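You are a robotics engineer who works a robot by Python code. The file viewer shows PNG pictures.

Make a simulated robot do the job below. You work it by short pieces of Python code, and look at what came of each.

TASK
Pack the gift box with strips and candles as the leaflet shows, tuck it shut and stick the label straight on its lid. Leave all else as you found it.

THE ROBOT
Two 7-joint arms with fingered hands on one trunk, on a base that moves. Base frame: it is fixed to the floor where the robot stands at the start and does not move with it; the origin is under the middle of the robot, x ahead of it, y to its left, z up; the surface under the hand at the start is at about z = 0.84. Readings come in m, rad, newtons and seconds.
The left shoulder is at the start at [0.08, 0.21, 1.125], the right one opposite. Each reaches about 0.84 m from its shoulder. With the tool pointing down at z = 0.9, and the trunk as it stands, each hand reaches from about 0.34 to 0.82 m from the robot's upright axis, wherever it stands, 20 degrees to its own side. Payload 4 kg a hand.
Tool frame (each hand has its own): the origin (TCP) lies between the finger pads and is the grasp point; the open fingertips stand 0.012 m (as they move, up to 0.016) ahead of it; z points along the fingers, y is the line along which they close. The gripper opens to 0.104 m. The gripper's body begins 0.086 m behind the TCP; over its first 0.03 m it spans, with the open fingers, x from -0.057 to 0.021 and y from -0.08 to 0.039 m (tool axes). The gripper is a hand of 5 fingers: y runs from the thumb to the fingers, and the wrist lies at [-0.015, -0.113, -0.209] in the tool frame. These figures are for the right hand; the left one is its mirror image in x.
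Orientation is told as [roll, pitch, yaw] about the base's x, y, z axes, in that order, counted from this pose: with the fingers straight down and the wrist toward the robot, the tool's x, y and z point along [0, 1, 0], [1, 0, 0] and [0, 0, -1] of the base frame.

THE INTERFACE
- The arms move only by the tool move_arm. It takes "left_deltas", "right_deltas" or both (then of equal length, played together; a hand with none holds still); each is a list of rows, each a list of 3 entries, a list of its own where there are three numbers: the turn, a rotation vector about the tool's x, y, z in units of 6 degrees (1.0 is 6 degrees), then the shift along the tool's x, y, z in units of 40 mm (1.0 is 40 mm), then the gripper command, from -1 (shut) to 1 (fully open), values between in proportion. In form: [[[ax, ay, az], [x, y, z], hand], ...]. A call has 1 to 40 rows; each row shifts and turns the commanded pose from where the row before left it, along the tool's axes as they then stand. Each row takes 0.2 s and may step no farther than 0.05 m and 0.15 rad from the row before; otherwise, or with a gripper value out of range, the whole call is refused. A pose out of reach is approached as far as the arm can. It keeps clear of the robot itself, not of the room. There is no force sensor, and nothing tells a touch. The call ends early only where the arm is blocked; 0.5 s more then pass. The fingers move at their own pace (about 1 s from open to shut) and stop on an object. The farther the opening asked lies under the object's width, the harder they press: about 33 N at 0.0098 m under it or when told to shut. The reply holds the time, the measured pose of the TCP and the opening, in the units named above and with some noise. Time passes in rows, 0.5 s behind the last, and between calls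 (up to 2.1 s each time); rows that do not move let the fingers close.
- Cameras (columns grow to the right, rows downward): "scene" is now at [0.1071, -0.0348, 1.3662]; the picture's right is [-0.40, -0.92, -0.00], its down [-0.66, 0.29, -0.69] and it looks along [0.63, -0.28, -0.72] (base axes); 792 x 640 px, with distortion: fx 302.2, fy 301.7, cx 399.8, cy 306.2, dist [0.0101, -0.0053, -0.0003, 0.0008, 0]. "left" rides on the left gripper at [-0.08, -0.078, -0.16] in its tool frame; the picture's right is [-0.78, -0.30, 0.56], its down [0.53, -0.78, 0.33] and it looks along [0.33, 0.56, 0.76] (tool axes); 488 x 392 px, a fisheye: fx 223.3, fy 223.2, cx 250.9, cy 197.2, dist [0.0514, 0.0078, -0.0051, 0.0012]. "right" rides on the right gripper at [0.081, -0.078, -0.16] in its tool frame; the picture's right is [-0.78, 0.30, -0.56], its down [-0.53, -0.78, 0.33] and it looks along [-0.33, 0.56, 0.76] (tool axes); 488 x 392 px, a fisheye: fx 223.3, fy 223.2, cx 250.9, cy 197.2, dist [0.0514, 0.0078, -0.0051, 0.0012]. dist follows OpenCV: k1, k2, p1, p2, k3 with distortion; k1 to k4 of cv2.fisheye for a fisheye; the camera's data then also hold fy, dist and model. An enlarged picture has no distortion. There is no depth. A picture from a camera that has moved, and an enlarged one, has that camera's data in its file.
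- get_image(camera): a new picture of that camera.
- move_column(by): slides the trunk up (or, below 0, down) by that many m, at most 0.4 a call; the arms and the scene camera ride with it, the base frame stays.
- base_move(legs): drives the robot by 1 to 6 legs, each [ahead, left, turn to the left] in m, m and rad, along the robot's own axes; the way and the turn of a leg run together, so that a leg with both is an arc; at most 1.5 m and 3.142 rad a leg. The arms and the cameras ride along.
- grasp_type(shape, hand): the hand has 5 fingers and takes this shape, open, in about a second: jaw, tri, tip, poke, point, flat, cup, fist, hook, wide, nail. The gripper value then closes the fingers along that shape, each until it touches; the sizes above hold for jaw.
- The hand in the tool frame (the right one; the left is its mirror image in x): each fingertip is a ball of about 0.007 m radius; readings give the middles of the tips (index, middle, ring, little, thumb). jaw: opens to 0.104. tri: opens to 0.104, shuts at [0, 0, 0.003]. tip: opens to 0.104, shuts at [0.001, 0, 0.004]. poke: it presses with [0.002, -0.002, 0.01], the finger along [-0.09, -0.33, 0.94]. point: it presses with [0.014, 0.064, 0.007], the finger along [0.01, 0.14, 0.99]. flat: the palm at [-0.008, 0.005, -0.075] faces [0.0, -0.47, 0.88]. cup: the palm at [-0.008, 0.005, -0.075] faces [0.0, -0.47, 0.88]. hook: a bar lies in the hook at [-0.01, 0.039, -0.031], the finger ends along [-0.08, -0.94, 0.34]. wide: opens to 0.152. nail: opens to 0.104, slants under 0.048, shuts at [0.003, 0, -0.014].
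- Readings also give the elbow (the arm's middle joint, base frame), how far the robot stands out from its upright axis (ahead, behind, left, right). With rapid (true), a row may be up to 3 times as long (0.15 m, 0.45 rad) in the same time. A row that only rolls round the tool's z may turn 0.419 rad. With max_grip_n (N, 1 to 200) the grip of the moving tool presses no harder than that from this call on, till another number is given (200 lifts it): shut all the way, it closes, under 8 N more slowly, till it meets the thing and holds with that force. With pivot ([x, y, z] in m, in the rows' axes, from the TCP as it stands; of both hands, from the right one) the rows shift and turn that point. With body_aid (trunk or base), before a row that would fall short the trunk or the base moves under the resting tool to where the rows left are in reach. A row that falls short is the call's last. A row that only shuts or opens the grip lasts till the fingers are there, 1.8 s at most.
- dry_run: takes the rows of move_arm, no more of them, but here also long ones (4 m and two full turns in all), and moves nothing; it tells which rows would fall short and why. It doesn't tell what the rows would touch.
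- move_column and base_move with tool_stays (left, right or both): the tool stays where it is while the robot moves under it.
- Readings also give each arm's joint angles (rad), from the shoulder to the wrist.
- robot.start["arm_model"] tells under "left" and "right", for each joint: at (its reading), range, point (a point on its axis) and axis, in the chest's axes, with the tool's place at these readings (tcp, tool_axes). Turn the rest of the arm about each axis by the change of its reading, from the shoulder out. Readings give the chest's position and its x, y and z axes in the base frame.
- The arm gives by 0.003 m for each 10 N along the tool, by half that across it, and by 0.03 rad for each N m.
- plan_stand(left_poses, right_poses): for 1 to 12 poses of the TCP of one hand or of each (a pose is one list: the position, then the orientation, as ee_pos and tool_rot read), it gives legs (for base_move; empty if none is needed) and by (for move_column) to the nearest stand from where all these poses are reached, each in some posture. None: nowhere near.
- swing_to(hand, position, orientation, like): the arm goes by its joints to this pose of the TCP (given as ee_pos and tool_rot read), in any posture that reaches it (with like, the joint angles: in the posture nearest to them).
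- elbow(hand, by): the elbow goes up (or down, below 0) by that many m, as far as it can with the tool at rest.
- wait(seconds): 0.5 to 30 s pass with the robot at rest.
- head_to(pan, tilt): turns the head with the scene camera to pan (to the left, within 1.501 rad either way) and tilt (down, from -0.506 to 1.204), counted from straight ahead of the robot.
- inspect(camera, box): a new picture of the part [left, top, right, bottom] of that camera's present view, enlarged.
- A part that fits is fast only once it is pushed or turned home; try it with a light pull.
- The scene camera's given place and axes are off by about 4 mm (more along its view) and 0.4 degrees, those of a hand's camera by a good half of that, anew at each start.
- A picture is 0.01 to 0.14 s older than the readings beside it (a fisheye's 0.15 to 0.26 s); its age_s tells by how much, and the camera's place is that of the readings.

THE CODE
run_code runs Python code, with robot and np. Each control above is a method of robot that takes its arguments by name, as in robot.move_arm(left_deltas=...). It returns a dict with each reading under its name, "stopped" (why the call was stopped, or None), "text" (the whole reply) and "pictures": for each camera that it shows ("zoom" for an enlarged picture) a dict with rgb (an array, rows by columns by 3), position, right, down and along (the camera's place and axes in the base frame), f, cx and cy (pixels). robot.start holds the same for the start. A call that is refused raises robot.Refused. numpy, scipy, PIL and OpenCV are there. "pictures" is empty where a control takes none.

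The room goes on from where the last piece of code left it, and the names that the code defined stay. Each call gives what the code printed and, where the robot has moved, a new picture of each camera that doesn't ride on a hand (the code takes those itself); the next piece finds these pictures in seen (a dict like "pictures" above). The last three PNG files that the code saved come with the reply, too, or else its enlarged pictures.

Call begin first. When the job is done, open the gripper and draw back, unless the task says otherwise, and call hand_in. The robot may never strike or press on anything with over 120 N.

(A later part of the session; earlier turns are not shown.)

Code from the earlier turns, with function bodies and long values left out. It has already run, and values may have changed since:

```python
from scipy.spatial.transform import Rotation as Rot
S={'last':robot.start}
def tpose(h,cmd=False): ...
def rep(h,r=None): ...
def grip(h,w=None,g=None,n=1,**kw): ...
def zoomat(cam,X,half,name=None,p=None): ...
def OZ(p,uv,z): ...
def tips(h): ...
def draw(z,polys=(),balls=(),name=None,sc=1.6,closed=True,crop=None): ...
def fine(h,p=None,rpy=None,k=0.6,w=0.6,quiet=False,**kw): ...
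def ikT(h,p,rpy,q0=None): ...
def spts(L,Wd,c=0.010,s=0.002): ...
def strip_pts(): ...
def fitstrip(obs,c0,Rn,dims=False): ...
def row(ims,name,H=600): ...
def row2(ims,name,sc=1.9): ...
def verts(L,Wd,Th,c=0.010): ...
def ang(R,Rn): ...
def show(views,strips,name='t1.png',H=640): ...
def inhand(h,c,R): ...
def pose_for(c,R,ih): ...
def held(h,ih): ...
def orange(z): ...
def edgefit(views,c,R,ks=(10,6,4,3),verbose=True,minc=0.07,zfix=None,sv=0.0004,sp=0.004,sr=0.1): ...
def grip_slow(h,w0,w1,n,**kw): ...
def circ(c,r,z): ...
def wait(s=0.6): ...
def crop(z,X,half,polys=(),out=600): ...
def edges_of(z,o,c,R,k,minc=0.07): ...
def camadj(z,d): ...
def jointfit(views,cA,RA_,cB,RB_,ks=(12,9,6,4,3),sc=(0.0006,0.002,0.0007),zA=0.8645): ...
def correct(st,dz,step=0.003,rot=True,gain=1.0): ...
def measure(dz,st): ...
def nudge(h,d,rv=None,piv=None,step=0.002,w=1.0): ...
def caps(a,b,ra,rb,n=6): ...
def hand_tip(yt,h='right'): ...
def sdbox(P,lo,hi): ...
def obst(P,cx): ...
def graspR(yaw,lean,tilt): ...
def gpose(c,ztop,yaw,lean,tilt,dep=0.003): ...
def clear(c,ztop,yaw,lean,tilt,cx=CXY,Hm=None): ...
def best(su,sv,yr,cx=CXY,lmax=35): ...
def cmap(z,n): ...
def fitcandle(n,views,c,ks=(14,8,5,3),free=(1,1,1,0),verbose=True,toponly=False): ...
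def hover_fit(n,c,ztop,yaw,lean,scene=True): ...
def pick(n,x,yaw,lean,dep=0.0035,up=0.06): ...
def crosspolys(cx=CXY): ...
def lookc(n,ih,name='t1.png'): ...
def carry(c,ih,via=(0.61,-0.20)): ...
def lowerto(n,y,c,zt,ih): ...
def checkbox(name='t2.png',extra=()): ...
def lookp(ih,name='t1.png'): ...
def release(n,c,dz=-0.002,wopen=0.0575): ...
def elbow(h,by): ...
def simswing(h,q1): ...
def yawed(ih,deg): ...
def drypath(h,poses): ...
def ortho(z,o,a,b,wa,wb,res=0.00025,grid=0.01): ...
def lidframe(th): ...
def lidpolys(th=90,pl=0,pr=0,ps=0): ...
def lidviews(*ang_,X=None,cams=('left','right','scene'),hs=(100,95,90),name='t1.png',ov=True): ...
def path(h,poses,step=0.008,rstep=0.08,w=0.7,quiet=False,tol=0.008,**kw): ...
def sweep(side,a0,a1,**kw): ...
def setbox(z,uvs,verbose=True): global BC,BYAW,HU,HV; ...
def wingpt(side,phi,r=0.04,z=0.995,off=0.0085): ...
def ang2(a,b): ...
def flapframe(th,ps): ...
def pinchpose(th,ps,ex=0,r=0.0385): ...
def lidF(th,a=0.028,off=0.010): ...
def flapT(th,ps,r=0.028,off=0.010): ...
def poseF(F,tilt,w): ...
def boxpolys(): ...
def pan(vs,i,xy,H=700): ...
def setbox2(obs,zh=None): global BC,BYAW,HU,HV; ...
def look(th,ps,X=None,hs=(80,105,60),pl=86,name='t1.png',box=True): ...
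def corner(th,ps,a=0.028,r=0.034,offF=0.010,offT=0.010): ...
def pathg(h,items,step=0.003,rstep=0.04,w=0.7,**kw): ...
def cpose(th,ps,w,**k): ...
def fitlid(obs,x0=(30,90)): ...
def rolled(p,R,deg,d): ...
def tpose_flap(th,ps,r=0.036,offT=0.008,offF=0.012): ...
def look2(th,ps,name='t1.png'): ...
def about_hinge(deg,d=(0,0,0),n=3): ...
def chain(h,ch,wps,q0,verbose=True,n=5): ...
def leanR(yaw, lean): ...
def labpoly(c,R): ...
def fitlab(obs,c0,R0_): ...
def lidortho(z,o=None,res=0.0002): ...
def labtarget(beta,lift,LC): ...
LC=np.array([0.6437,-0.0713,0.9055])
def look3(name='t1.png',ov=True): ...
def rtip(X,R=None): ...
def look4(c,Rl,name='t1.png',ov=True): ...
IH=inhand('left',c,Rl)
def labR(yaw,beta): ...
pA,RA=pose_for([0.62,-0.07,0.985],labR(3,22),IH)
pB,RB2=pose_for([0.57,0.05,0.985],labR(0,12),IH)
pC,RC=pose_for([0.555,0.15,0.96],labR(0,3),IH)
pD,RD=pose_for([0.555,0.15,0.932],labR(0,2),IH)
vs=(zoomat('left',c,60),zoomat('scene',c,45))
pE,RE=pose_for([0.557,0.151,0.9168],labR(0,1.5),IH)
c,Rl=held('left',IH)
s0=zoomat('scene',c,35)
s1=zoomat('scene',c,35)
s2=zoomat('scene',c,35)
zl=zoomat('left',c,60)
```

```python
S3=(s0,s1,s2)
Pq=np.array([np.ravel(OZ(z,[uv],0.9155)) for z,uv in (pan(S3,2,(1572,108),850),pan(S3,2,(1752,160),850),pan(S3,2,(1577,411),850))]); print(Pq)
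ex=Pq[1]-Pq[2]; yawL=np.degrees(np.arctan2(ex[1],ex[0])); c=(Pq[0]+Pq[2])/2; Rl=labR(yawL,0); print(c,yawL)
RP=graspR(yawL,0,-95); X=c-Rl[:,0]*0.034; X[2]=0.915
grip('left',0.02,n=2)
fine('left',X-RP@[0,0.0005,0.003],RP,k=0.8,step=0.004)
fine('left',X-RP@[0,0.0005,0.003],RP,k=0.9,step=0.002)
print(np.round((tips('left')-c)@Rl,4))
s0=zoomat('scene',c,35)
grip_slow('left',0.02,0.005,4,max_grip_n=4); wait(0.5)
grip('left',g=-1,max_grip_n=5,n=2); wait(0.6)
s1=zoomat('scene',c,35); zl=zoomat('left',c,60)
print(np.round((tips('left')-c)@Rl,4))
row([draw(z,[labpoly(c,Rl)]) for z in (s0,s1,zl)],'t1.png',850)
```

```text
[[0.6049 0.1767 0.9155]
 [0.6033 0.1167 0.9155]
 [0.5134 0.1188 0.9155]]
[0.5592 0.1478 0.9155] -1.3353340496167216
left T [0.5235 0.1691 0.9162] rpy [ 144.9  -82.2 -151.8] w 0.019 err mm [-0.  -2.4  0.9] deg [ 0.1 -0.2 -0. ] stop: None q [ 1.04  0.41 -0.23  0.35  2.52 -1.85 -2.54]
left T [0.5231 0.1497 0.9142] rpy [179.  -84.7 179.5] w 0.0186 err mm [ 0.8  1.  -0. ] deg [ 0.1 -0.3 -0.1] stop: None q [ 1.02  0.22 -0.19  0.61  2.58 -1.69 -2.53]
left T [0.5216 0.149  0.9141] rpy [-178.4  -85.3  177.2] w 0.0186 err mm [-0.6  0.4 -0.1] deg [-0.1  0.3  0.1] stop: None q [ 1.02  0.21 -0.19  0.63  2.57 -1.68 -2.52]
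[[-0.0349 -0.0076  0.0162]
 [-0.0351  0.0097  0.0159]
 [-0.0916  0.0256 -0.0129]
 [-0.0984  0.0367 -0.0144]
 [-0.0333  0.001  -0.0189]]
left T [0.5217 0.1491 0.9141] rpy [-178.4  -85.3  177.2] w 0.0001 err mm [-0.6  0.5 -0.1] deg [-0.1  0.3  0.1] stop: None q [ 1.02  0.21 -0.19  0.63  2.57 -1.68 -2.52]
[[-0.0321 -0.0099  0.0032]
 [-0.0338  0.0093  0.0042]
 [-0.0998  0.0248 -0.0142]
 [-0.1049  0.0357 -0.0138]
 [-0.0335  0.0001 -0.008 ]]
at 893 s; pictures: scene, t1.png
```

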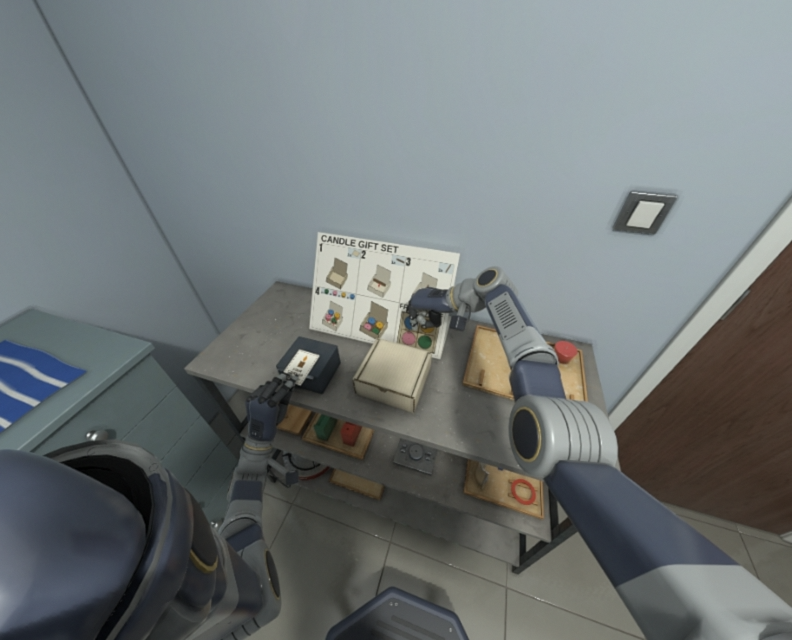

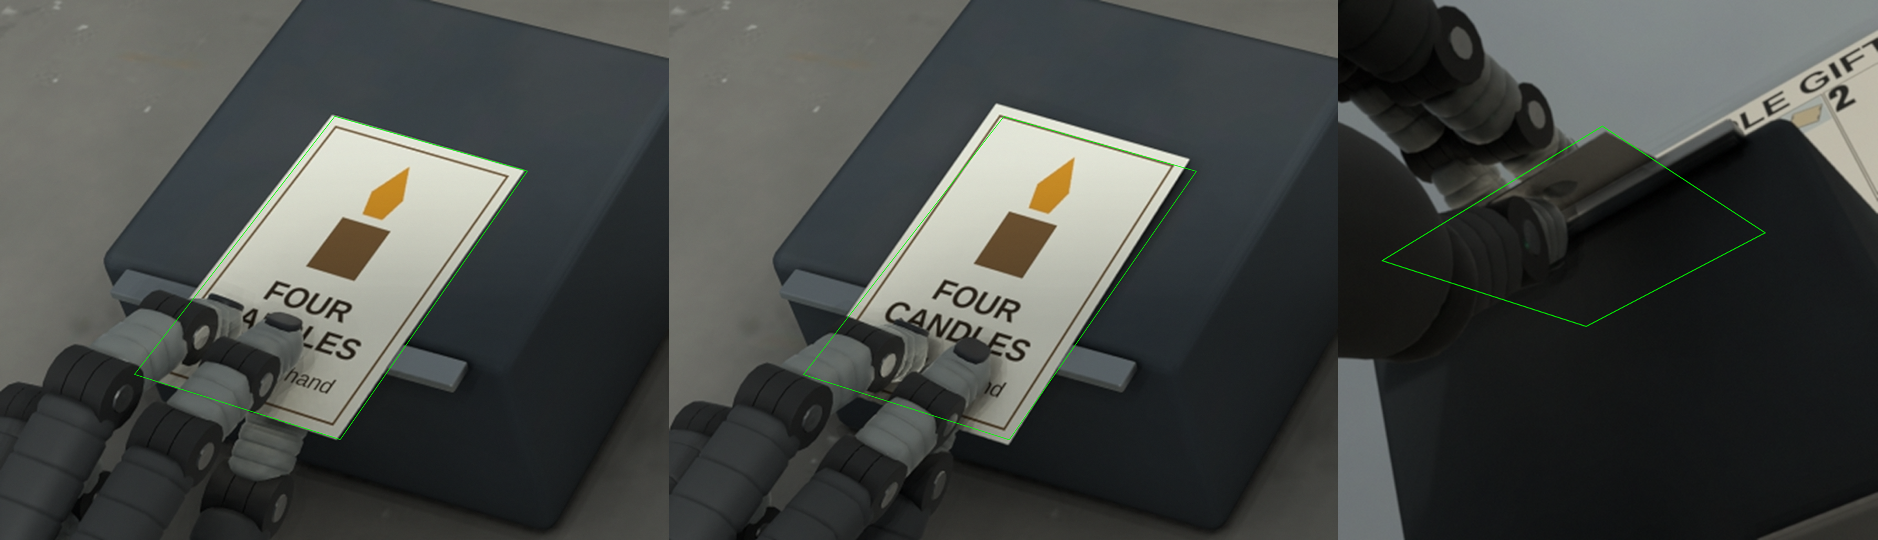

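```python
IH=inhand('left',c,Rl)
p,R=tpose('left',True)
fine('left',p+[-0.004,0,0.05],R,k=0.5,step=0.007)
c,Rl=held('left',IH)
vs=(zoomat('left',c,60),zoomat('scene',c,40))
row([draw(z,[labpoly(c,Rl)]) for z in vs],'t1.png',850)
pt,Rt=pose_for(*labtarget(45,0.02,LC),IH); print(pt)
print(drypath('left',[pose_for([0.58,0.05,1.0],labR(-2,20),IH),(pt+[-0.01,0,0.015],Rt),(pt,Rt),(pt-[0,0,0.02],Rt),(pt+[-0.04,0,0.02],Rt)]))
q=None
for b in (20,30,40,45): q=ikT('left',*[np.round(a,4) for a in pose_for(*labtarget(b,0.01,LC),IH)],q)
```

```text
left T [0.5183 0.1473 0.9655] rpy [179.8 -85.  178.7] w 0.0001 err mm [ 0.1 -1.4  1.3] deg [ 0.  -0.  -0.2] stop: None q [ 1.05  0.09 -0.16  0.95  2.52 -1.53 -2.38]
[ 0.6294 -0.0703  0.9834]
11
every row is in reach
left fingertips at the last pose, as now bent (base frame): [[0.531, -0.283, 1.004], [0.537, -0.267, 1.005], [0.489, -0.228, 1.041], [0.49, -0.216, 1.044], [0.525, -0.272, 0.996]]
left [ 0.6107 -0.0694  0.9429]  q [ 0.95 -0.19 -0.72  1.35  2.69 -0.78 -2.82] e 0.0 mm 0.0 deg elbow [ 0.1  -0.1   0.98]
left [ 0.6165 -0.0697  0.9561]  q [ 0.82 -0.22 -0.62  1.56  2.47 -0.46 -2.6 ] e 0.0 mm 0.0 deg elbow [ 0.09 -0.1   0.98]
left [ 0.6246 -0.07    0.968 ]  q [ 0.61 -0.17 -0.5   1.71  1.71 -0.16 -1.79] e 0.1 mm 0.1 deg elbow [ 0.09 -0.08  0.98]
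left [ 0.6294 -0.0703  0.9734]  q [ 1.14 -0.21 -0.96  1.77  0.91 -0.29 -1.08] e 0.1 mm 0.1 deg elbow [ 0.11 -0.11  0.98]
at 896 s; pictures: scene, t1.png
```

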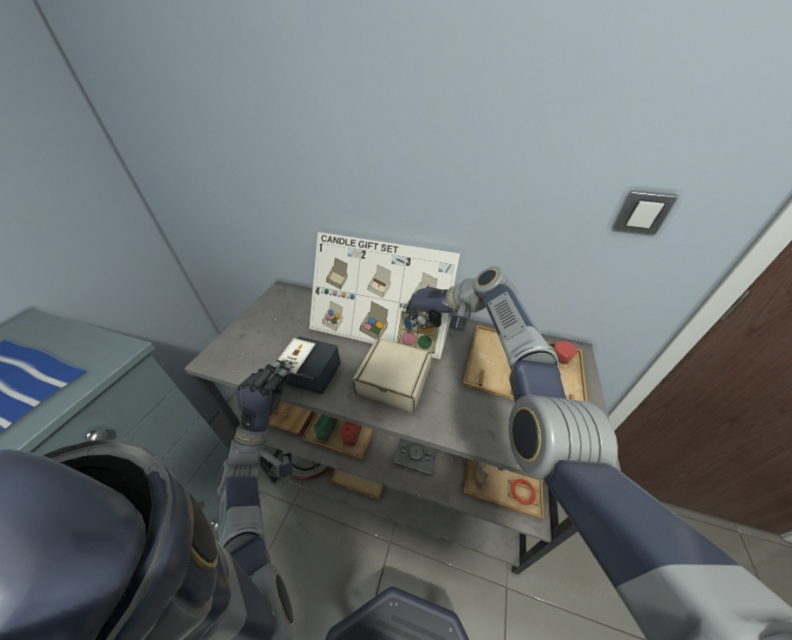

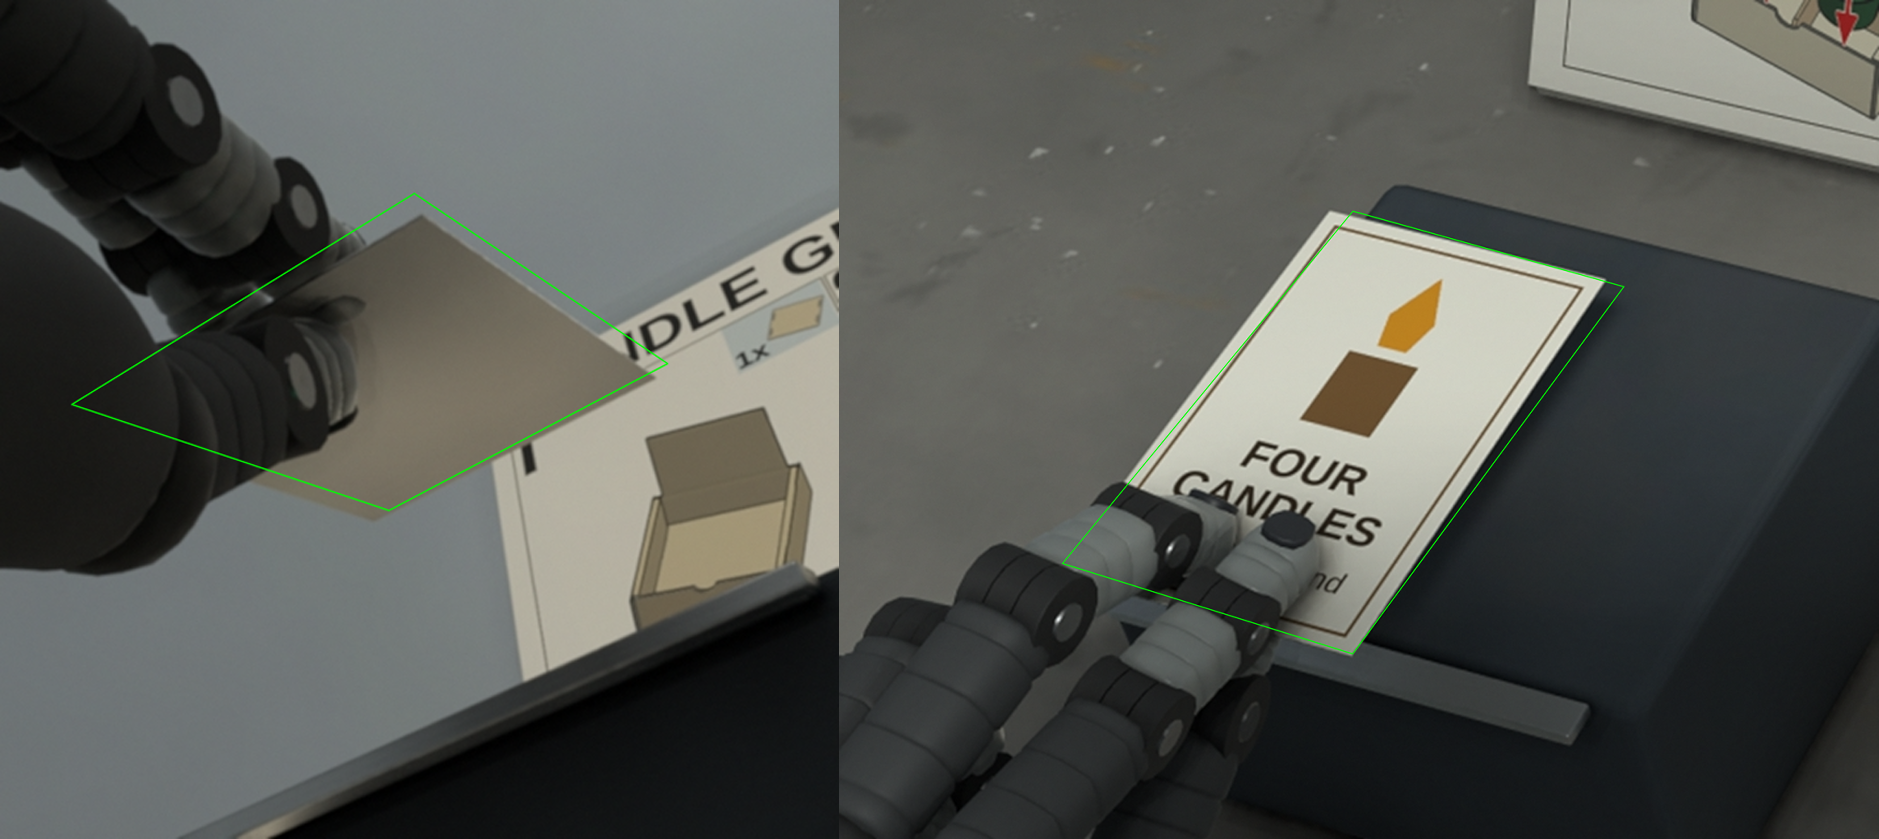

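```python
c,Rl=fitlab([('NR',pan(vs,0,(421,214),850)),('FR',pan(vs,0,(656,378),850)),('FL',pan(vs,0,(374,521),850)),
 ('NR',pan(vs,1,(1352,655),850)),('FR',pan(vs,1,(1606,279),850)),('FL',pan(vs,1,(1329,210),850))],c,Rl)
print('tips in label frame',np.round((tips('left')-c)@Rl,4)[[0,1,4]]); IH=inhand('left',c,Rl)
pt,Rt=pose_for(*labtarget(48,0.02,LC),IH)
path('left',[pose_for([0.57,0.09,1.0],labR(-2,25),IH),pose_for([0.60,0.02,1.0],labR(-2.7,48),IH),(pt+[-0.015,0.01,0.01],Rt),(pt,Rt)],step=0.012,rstep=0.06)
c,Rl=held('left',IH)
vs=look4(c,Rl); row(vs,'t2.png',850)
```

```text
label [0.5561 0.1483 0.9657] yaw,pitch,roll [ 0.4 -1.3  0.4] res [-0.4  0.1 -0.7  0.1 -0.7 -0.1  0.4 -0.   0.5  0.1  0.8  0.2]
tips in label frame [[-0.0336 -0.0098  0.0062]
 [-0.0337  0.0077  0.006 ]
 [-0.0347 -0.0022 -0.0064]]
left T [ 0.632  -0.0738  0.9887] rpy [ -2.2 -45.7  -1.9] w 0.0001 err mm [-1.9 -2.2  0.8] deg [ 0.1 -0.   0.2] stop: None q [ 0.68 -0.06 -0.61  1.84  0.36 -0.36 -0.36]
at 902 s; pictures: scene, t1.png, t2.png
```

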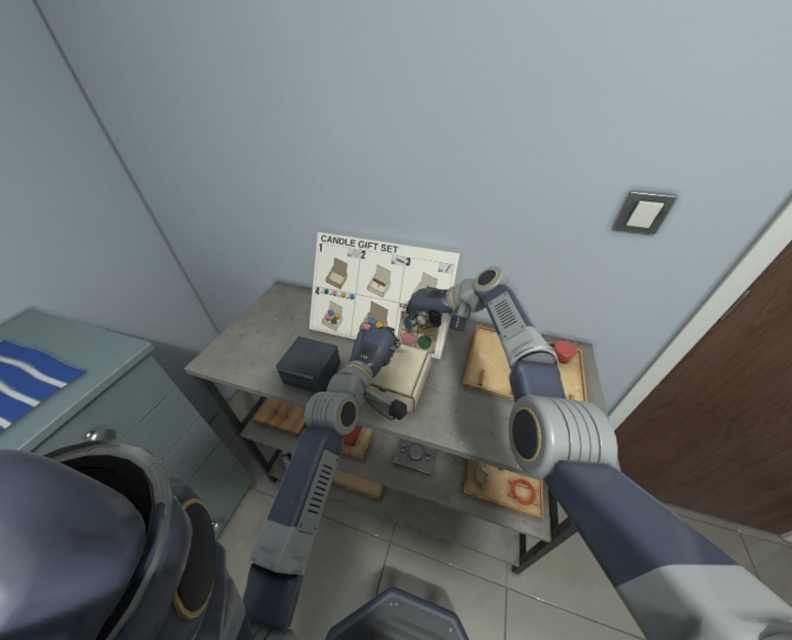

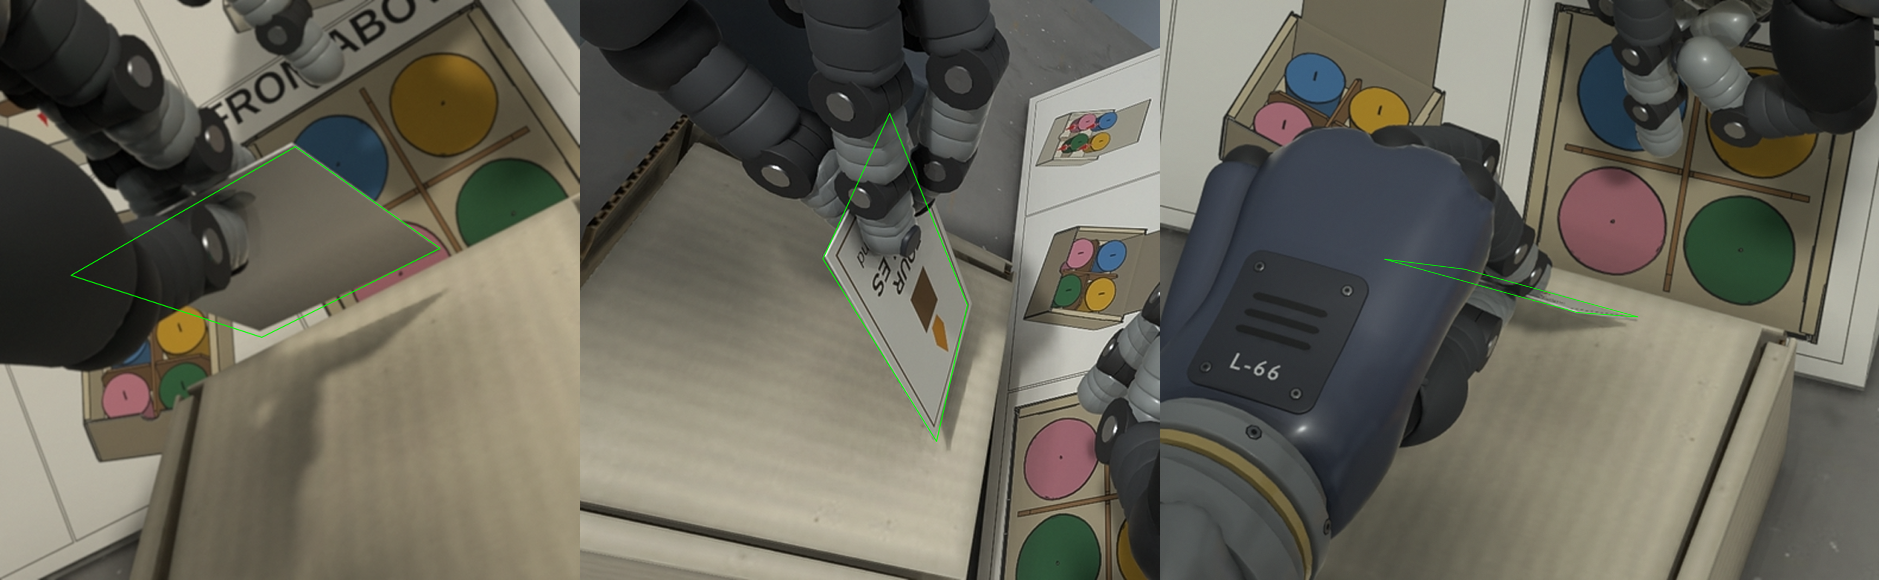

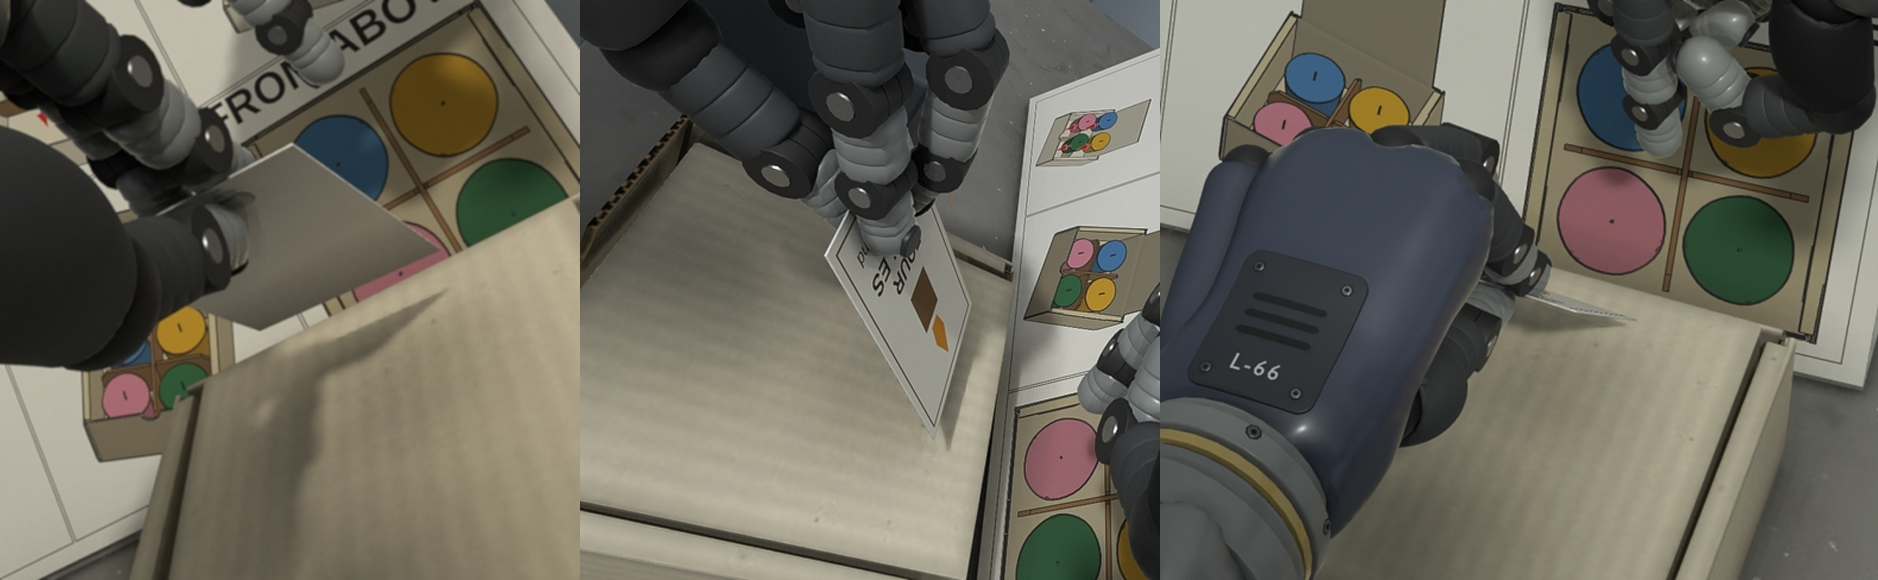

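```python
c,Rl=fitlab([('NR',pan(vs,0,(293,143),850)),('FR',pan(vs,0,(438,248),850)),('FL',pan(vs,0,(260,331),850)),
 ('NR',pan(vs,1,(824,255),850)),('FR',pan(vs,1,(934,439),850)),('FL',pan(vs,1,(971,304),850)),('FR',pan(vs,2,(1636,320),850))],c,Rl)
IH=inhand('left',c,Rl)
grip('left',g=-1,max_grip_n=2.5,n=3)
LC2=LC+[-0.0015,0,0]
pt,Rt=pose_for(*labtarget(48,0.007,LC2),IH)
fine('left',pt,Rt,k=0.8,step=0.003,w=0.8)
c,Rl=held('left',IH); print(labpoly(c,Rl))
vs=(zoomat('left',c,55),zoomat('right',c+[0.005,0,-0.005],70))
row([draw(z,[labpoly(c,Rl)]) for z in vs],'t1.png',920); row(vs,'t2.png',920)
```

```text
label [ 0.6571 -0.074   0.9615] yaw,pitch,roll [-2.6 48.7  2.2] res [-0.3  0.   0.5  0.3 -0.4  0.  -0.1  0.1 -0.1  0.3 -0.1 -0.1  0.1 -0.6]
left T [ 0.632  -0.0738  0.9887] rpy [ -2.2 -45.7  -1.9] w 0.0001 err mm [-1.9 -2.2  0.8] deg [ 0.1 -0.   0.2] stop: None q [ 0.68 -0.06 -0.61  1.84  0.36 -0.36 -0.36]
left T [ 0.6342 -0.0723  0.9729] rpy [ -4.2 -46.4   1. ] w 0.0001 err mm [ 2.5 -0.5 -0.5] deg [ 0.1 -0.  -0.1] stop: None q [ 0.66 -0.09 -0.6   1.79  0.39 -0.28 -0.39]
[[ 0.631  -0.0411  0.9795]
 [ 0.628  -0.101   0.9794]
 [ 0.6882 -0.1038  0.9125]
 [ 0.6911 -0.0439  0.9126]]
at 906 s; pictures: scene, t1.png, t2.png
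```

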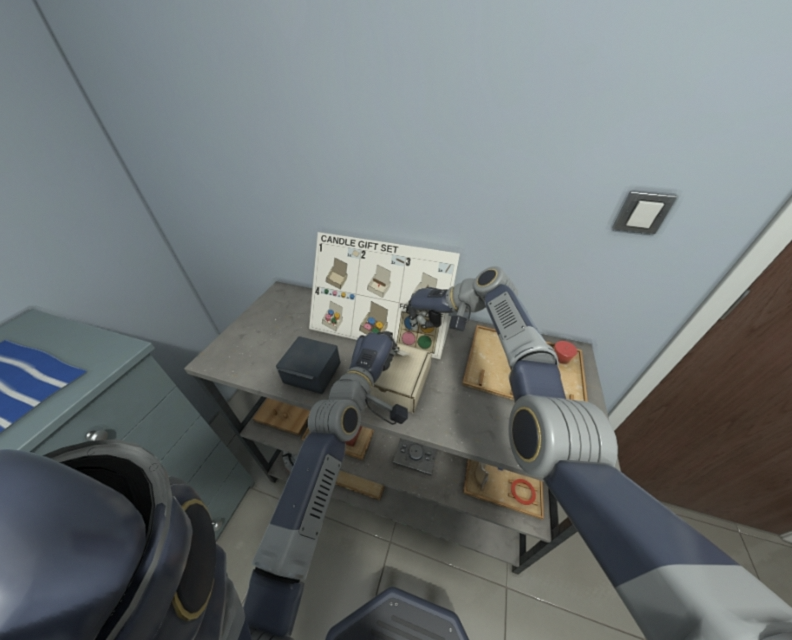

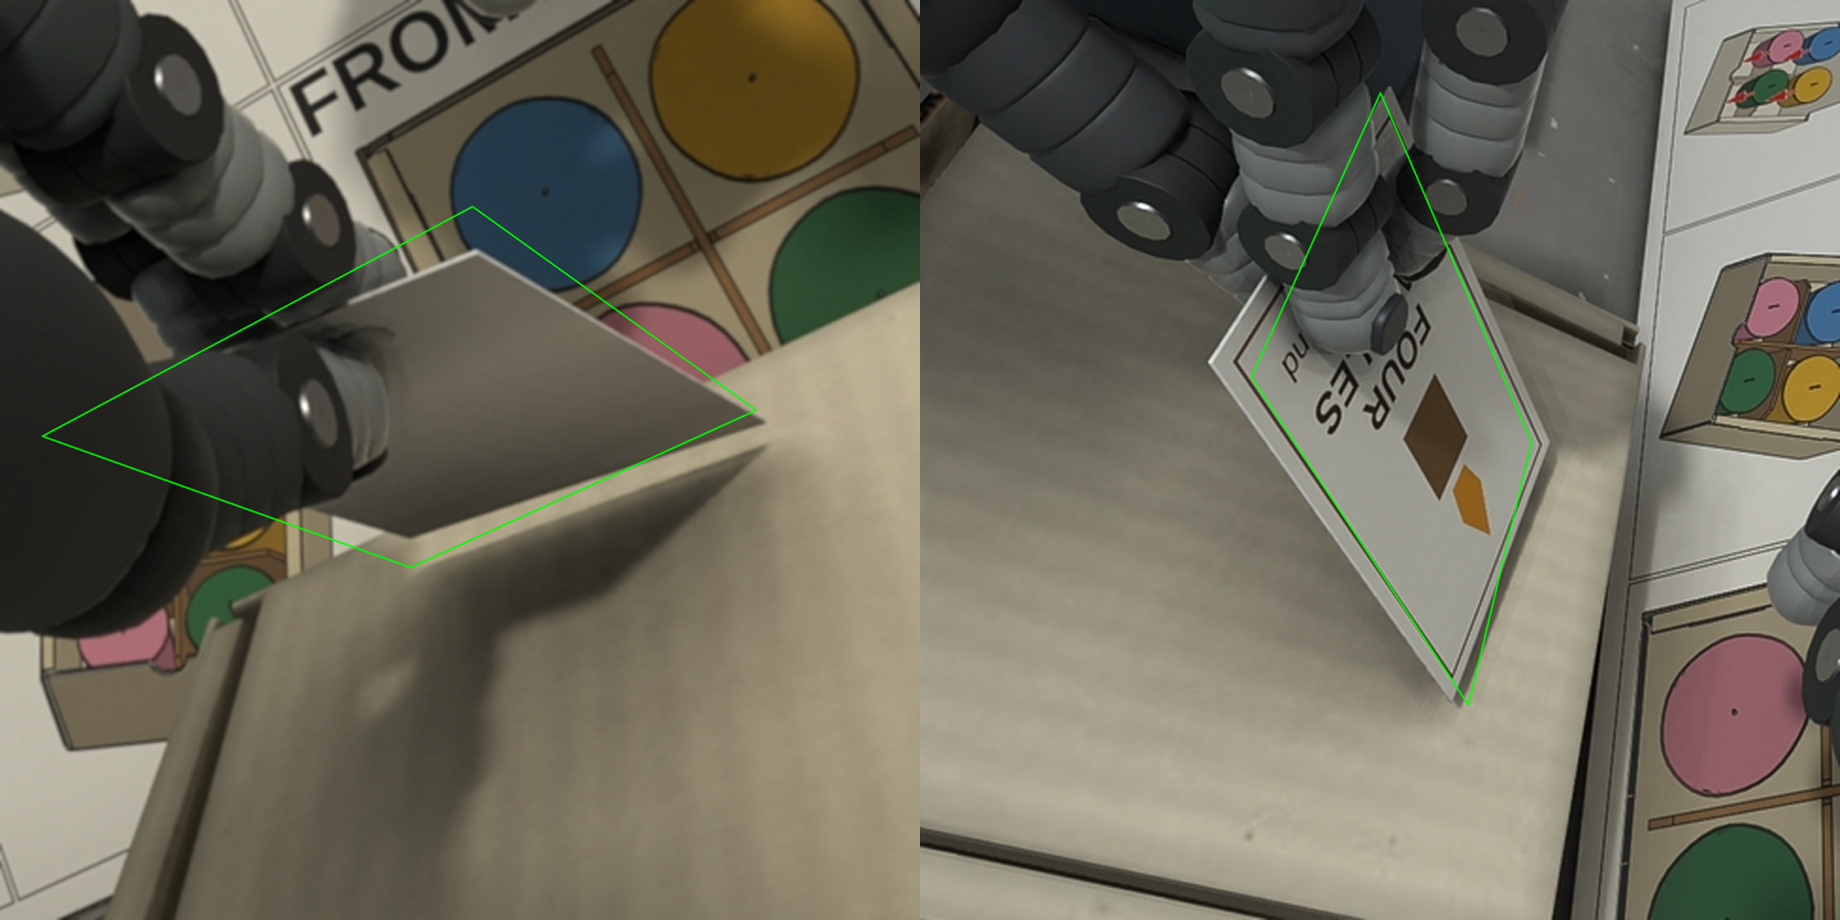

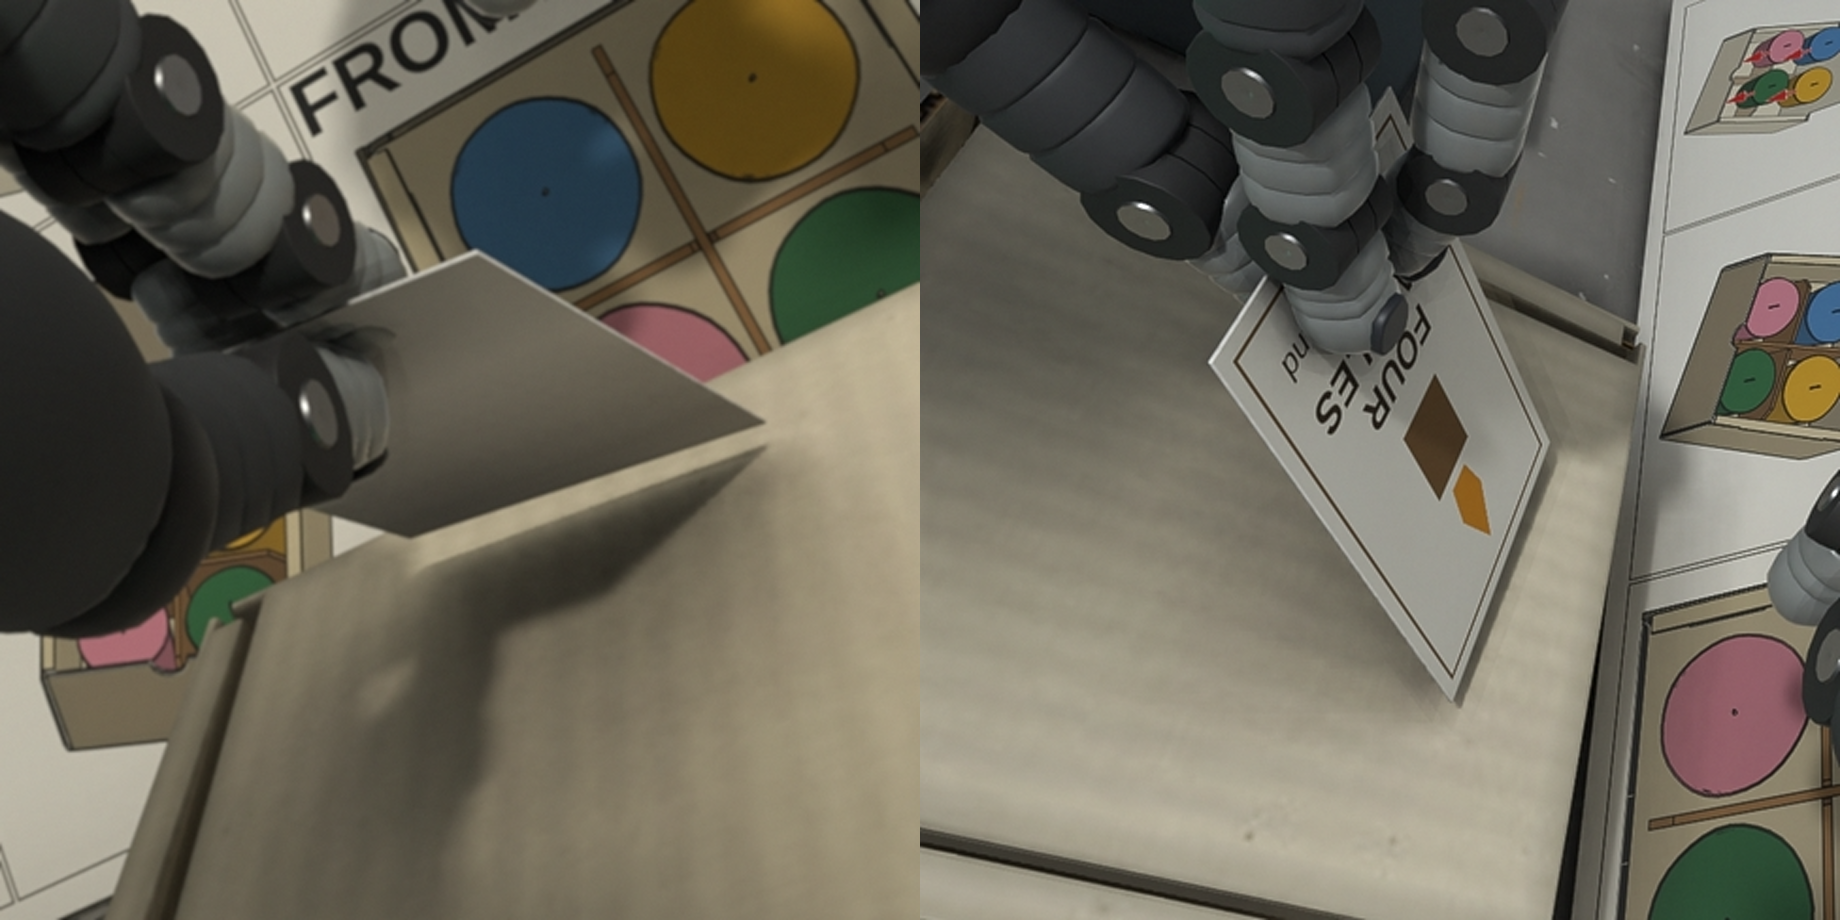

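```python
c,Rl=fitlab([('NR',pan(vs,0,(476,250),920)),('FR',pan(vs,0,(766,423),920)),('FL',pan(vs,0,(411,538),920)),
 ('NR',pan(vs,1,(1208,361),920)),('FR',pan(vs,1,(1454,700),920)),('FL',pan(vs,1,(1551,443),920)),('NL',pan(vs,1,(1391,86),920))],c,Rl)
print(labpoly(c,Rl)); print(np.round((tips('left')-c)@Rl,4)[[0,1,4]])
IH=inhand('left',c,Rl)
pt,Rt=pose_for(*labtarget(48,0.006,LC2),IH)
fine('left',pt,Rt,k=0.9,step=0.002,rstep=0.025,w=0.8)
c,Rl=held('left',IH); print(labpoly(c,Rl))
vs=(zoomat('left',c,55),zoomat('right',c+[0.005,0,-0.005],70))
row([draw(z,[labpoly(c,Rl)]) for z in vs],'t1.png',920)
```

```text
label [ 0.6587 -0.0722  0.9463] yaw,pitch,roll [-4.4 46.2  5.5] res [-0.5  0.1 -0.4 -0.1 -0.7 -0.1  0.1  0.3 -0.4  0.8 -0.1  0.2 -0.1  0.2]
[[ 0.632  -0.0402  0.9807]
 [ 0.6232 -0.0994  0.9767]
 [ 0.6854 -0.1042  0.9118]
 [ 0.6941 -0.045   0.9158]]
[[-0.0326 -0.0106  0.0053]
 [-0.0312  0.0069  0.0047]
 [-0.0309 -0.003  -0.0075]]
left T [ 0.6335 -0.0731  0.9737] rpy [ -9.2 -43.9  10.4] w 0.0001 err mm [-0.1 -0.3  0.7] deg [-0.1  0.1  0.2] stop: None q [ 0.96 -0.11 -0.94  1.81 -0.13 -0.32  0.16]
[[ 0.6283 -0.0409  0.9796]
 [ 0.6256 -0.1009  0.9797]
 [ 0.6857 -0.1036  0.9127]
 [ 0.6883 -0.0437  0.9126]]
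at 908 s; pictures: scene, t1.png
```

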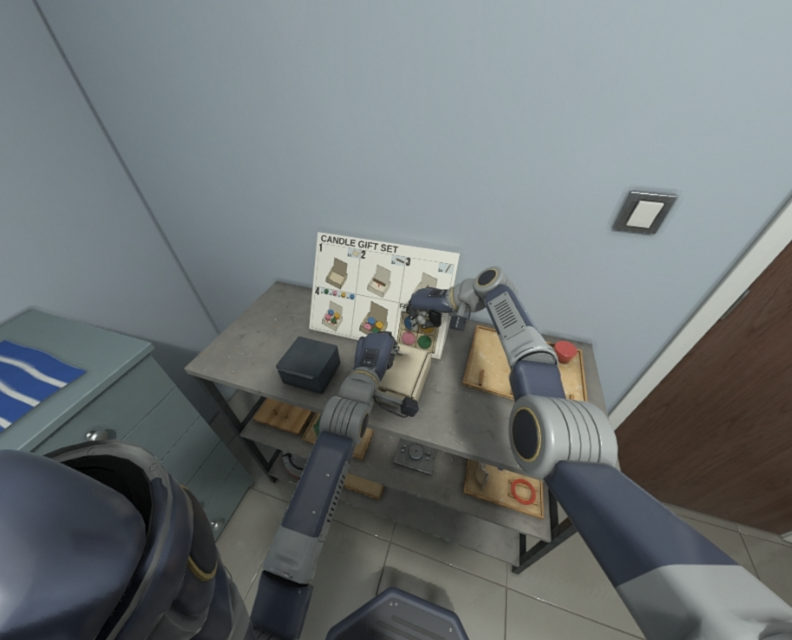

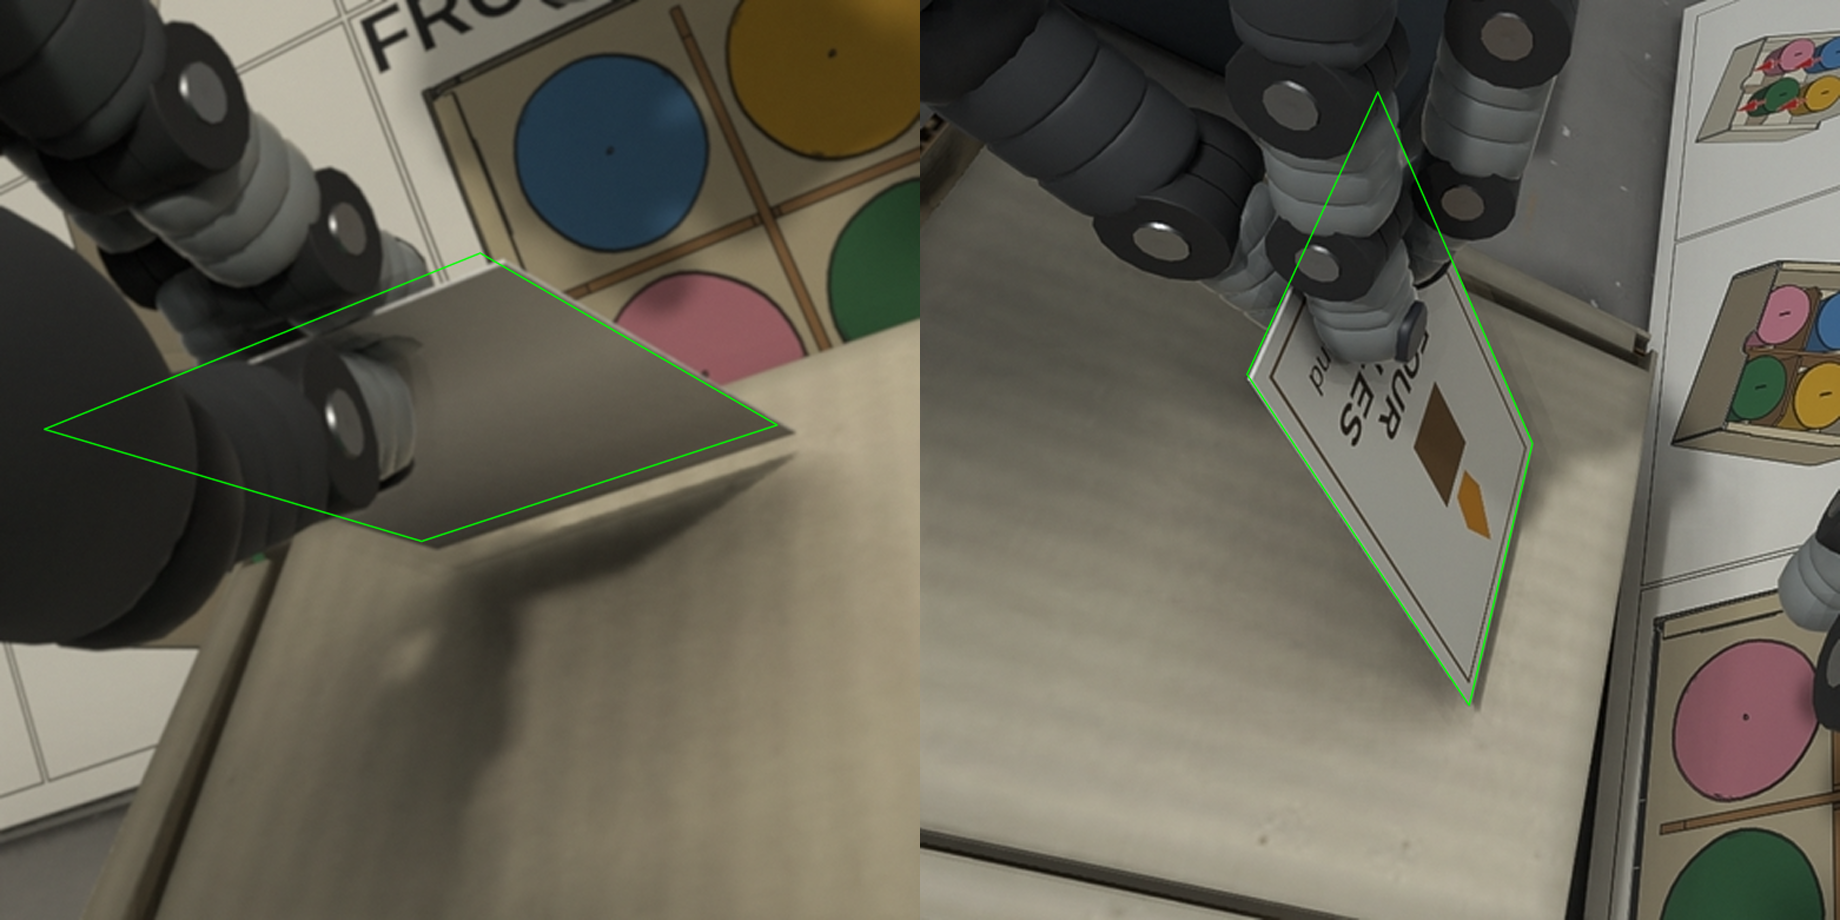

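```python
pm,_=tpose('left'); _,Rc=tpose('left',True)
fine('left',pm+[0,0.0005,-0.006],Rc,k=0.9,step=0.0015,w=0.9)
c,Rl=held('left',IH); print(labpoly(c,Rl))
def lookE(name='t1.png'):
    zl=zoomat('left',[0.66,-0.073,0.935],65); zr=zoomat('right',[0.66,-0.075,0.92],110)
    o=np.array([BC[0],BC[1],0.9072]); row([zl,lidortho(zr,o)],name,900); return zl,zr
vs=lookE()
```

```text
left T [ 0.6341 -0.0715  0.969 ] rpy [ -9.2 -43.9  10.4] w 0.0001 err mm [0.6 1.1 1.3] deg [-0.1  0.1  0.2] stop: None q [ 0.95 -0.12 -0.92  1.79 -0.11 -0.3   0.13]
[[ 0.6288 -0.0393  0.9749]
 [ 0.6262 -0.0993  0.975 ]
 [ 0.6862 -0.102   0.908 ]
 [ 0.6889 -0.0421  0.9079]]
at 910 s; pictures: scene, t1.png
```

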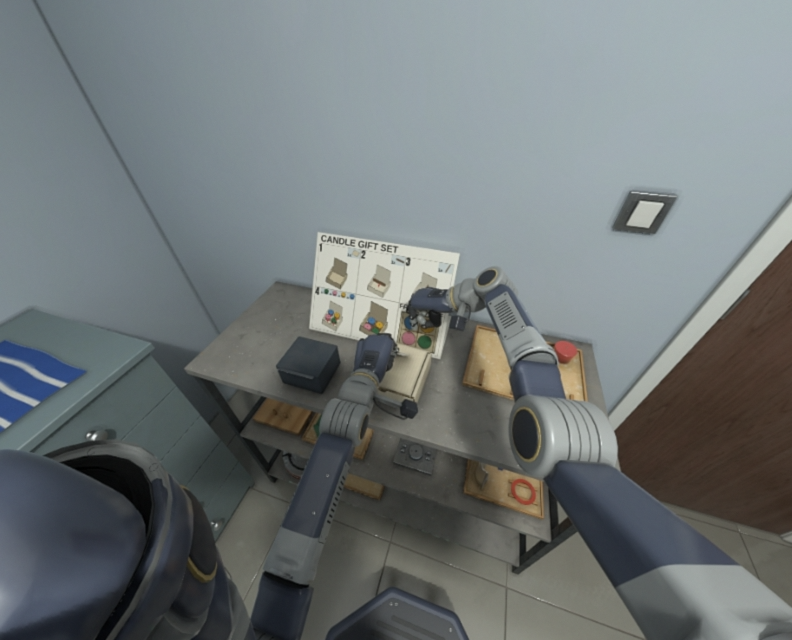

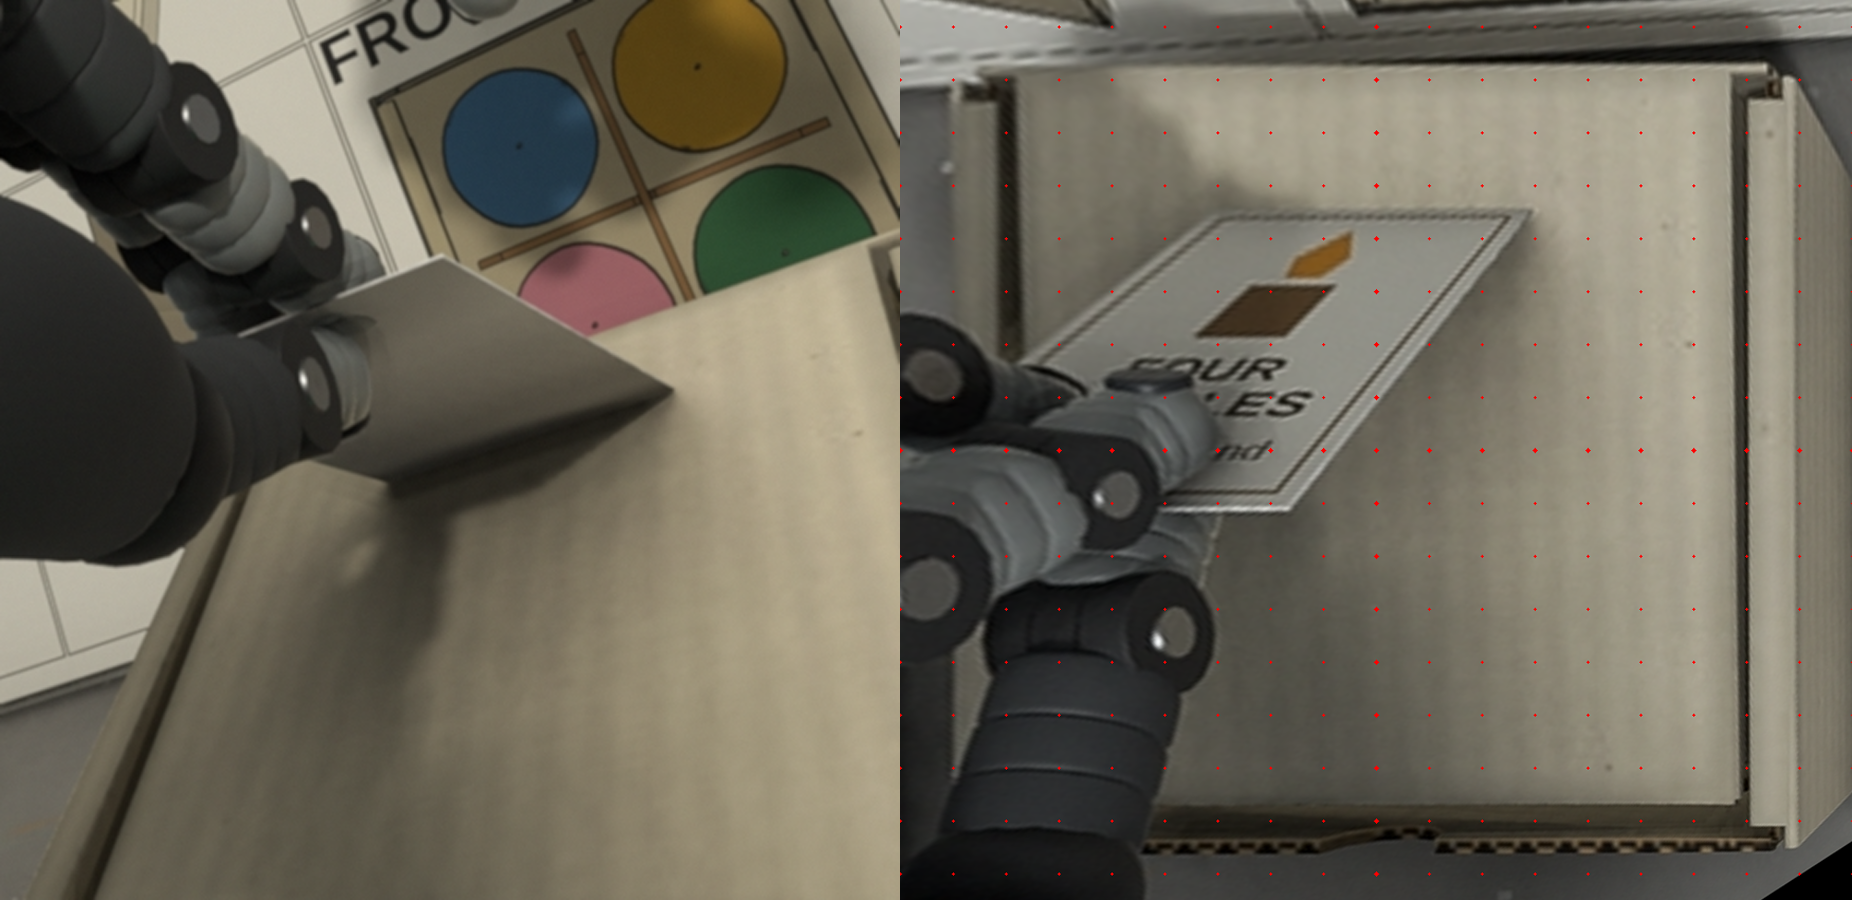

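```python
grip_slow('left',0.001,0.012,3); wait(0.8)
print(S['last']['left_fingertips']); rep('left')
vs=lookE()
```

```text
[[-0.0091, 0.0134, 0.0037], [0.0093, 0.013, 0.0036], [0.0252, -0.0074, -0.0562], [0.0354, -0.0077, -0.0617], [0.0004, -0.014, 0.0029]]
left T [ 0.6341 -0.0715  0.969 ] rpy [ -9.2 -43.9  10.4] w 0.0128 err mm [0.6 1.1 1.3] deg [-0.1  0.1  0.2] stop: None q [ 0.95 -0.12 -0.92  1.79 -0.11 -0.3   0.13]
at 913 s; pictures: scene, t1.png
```

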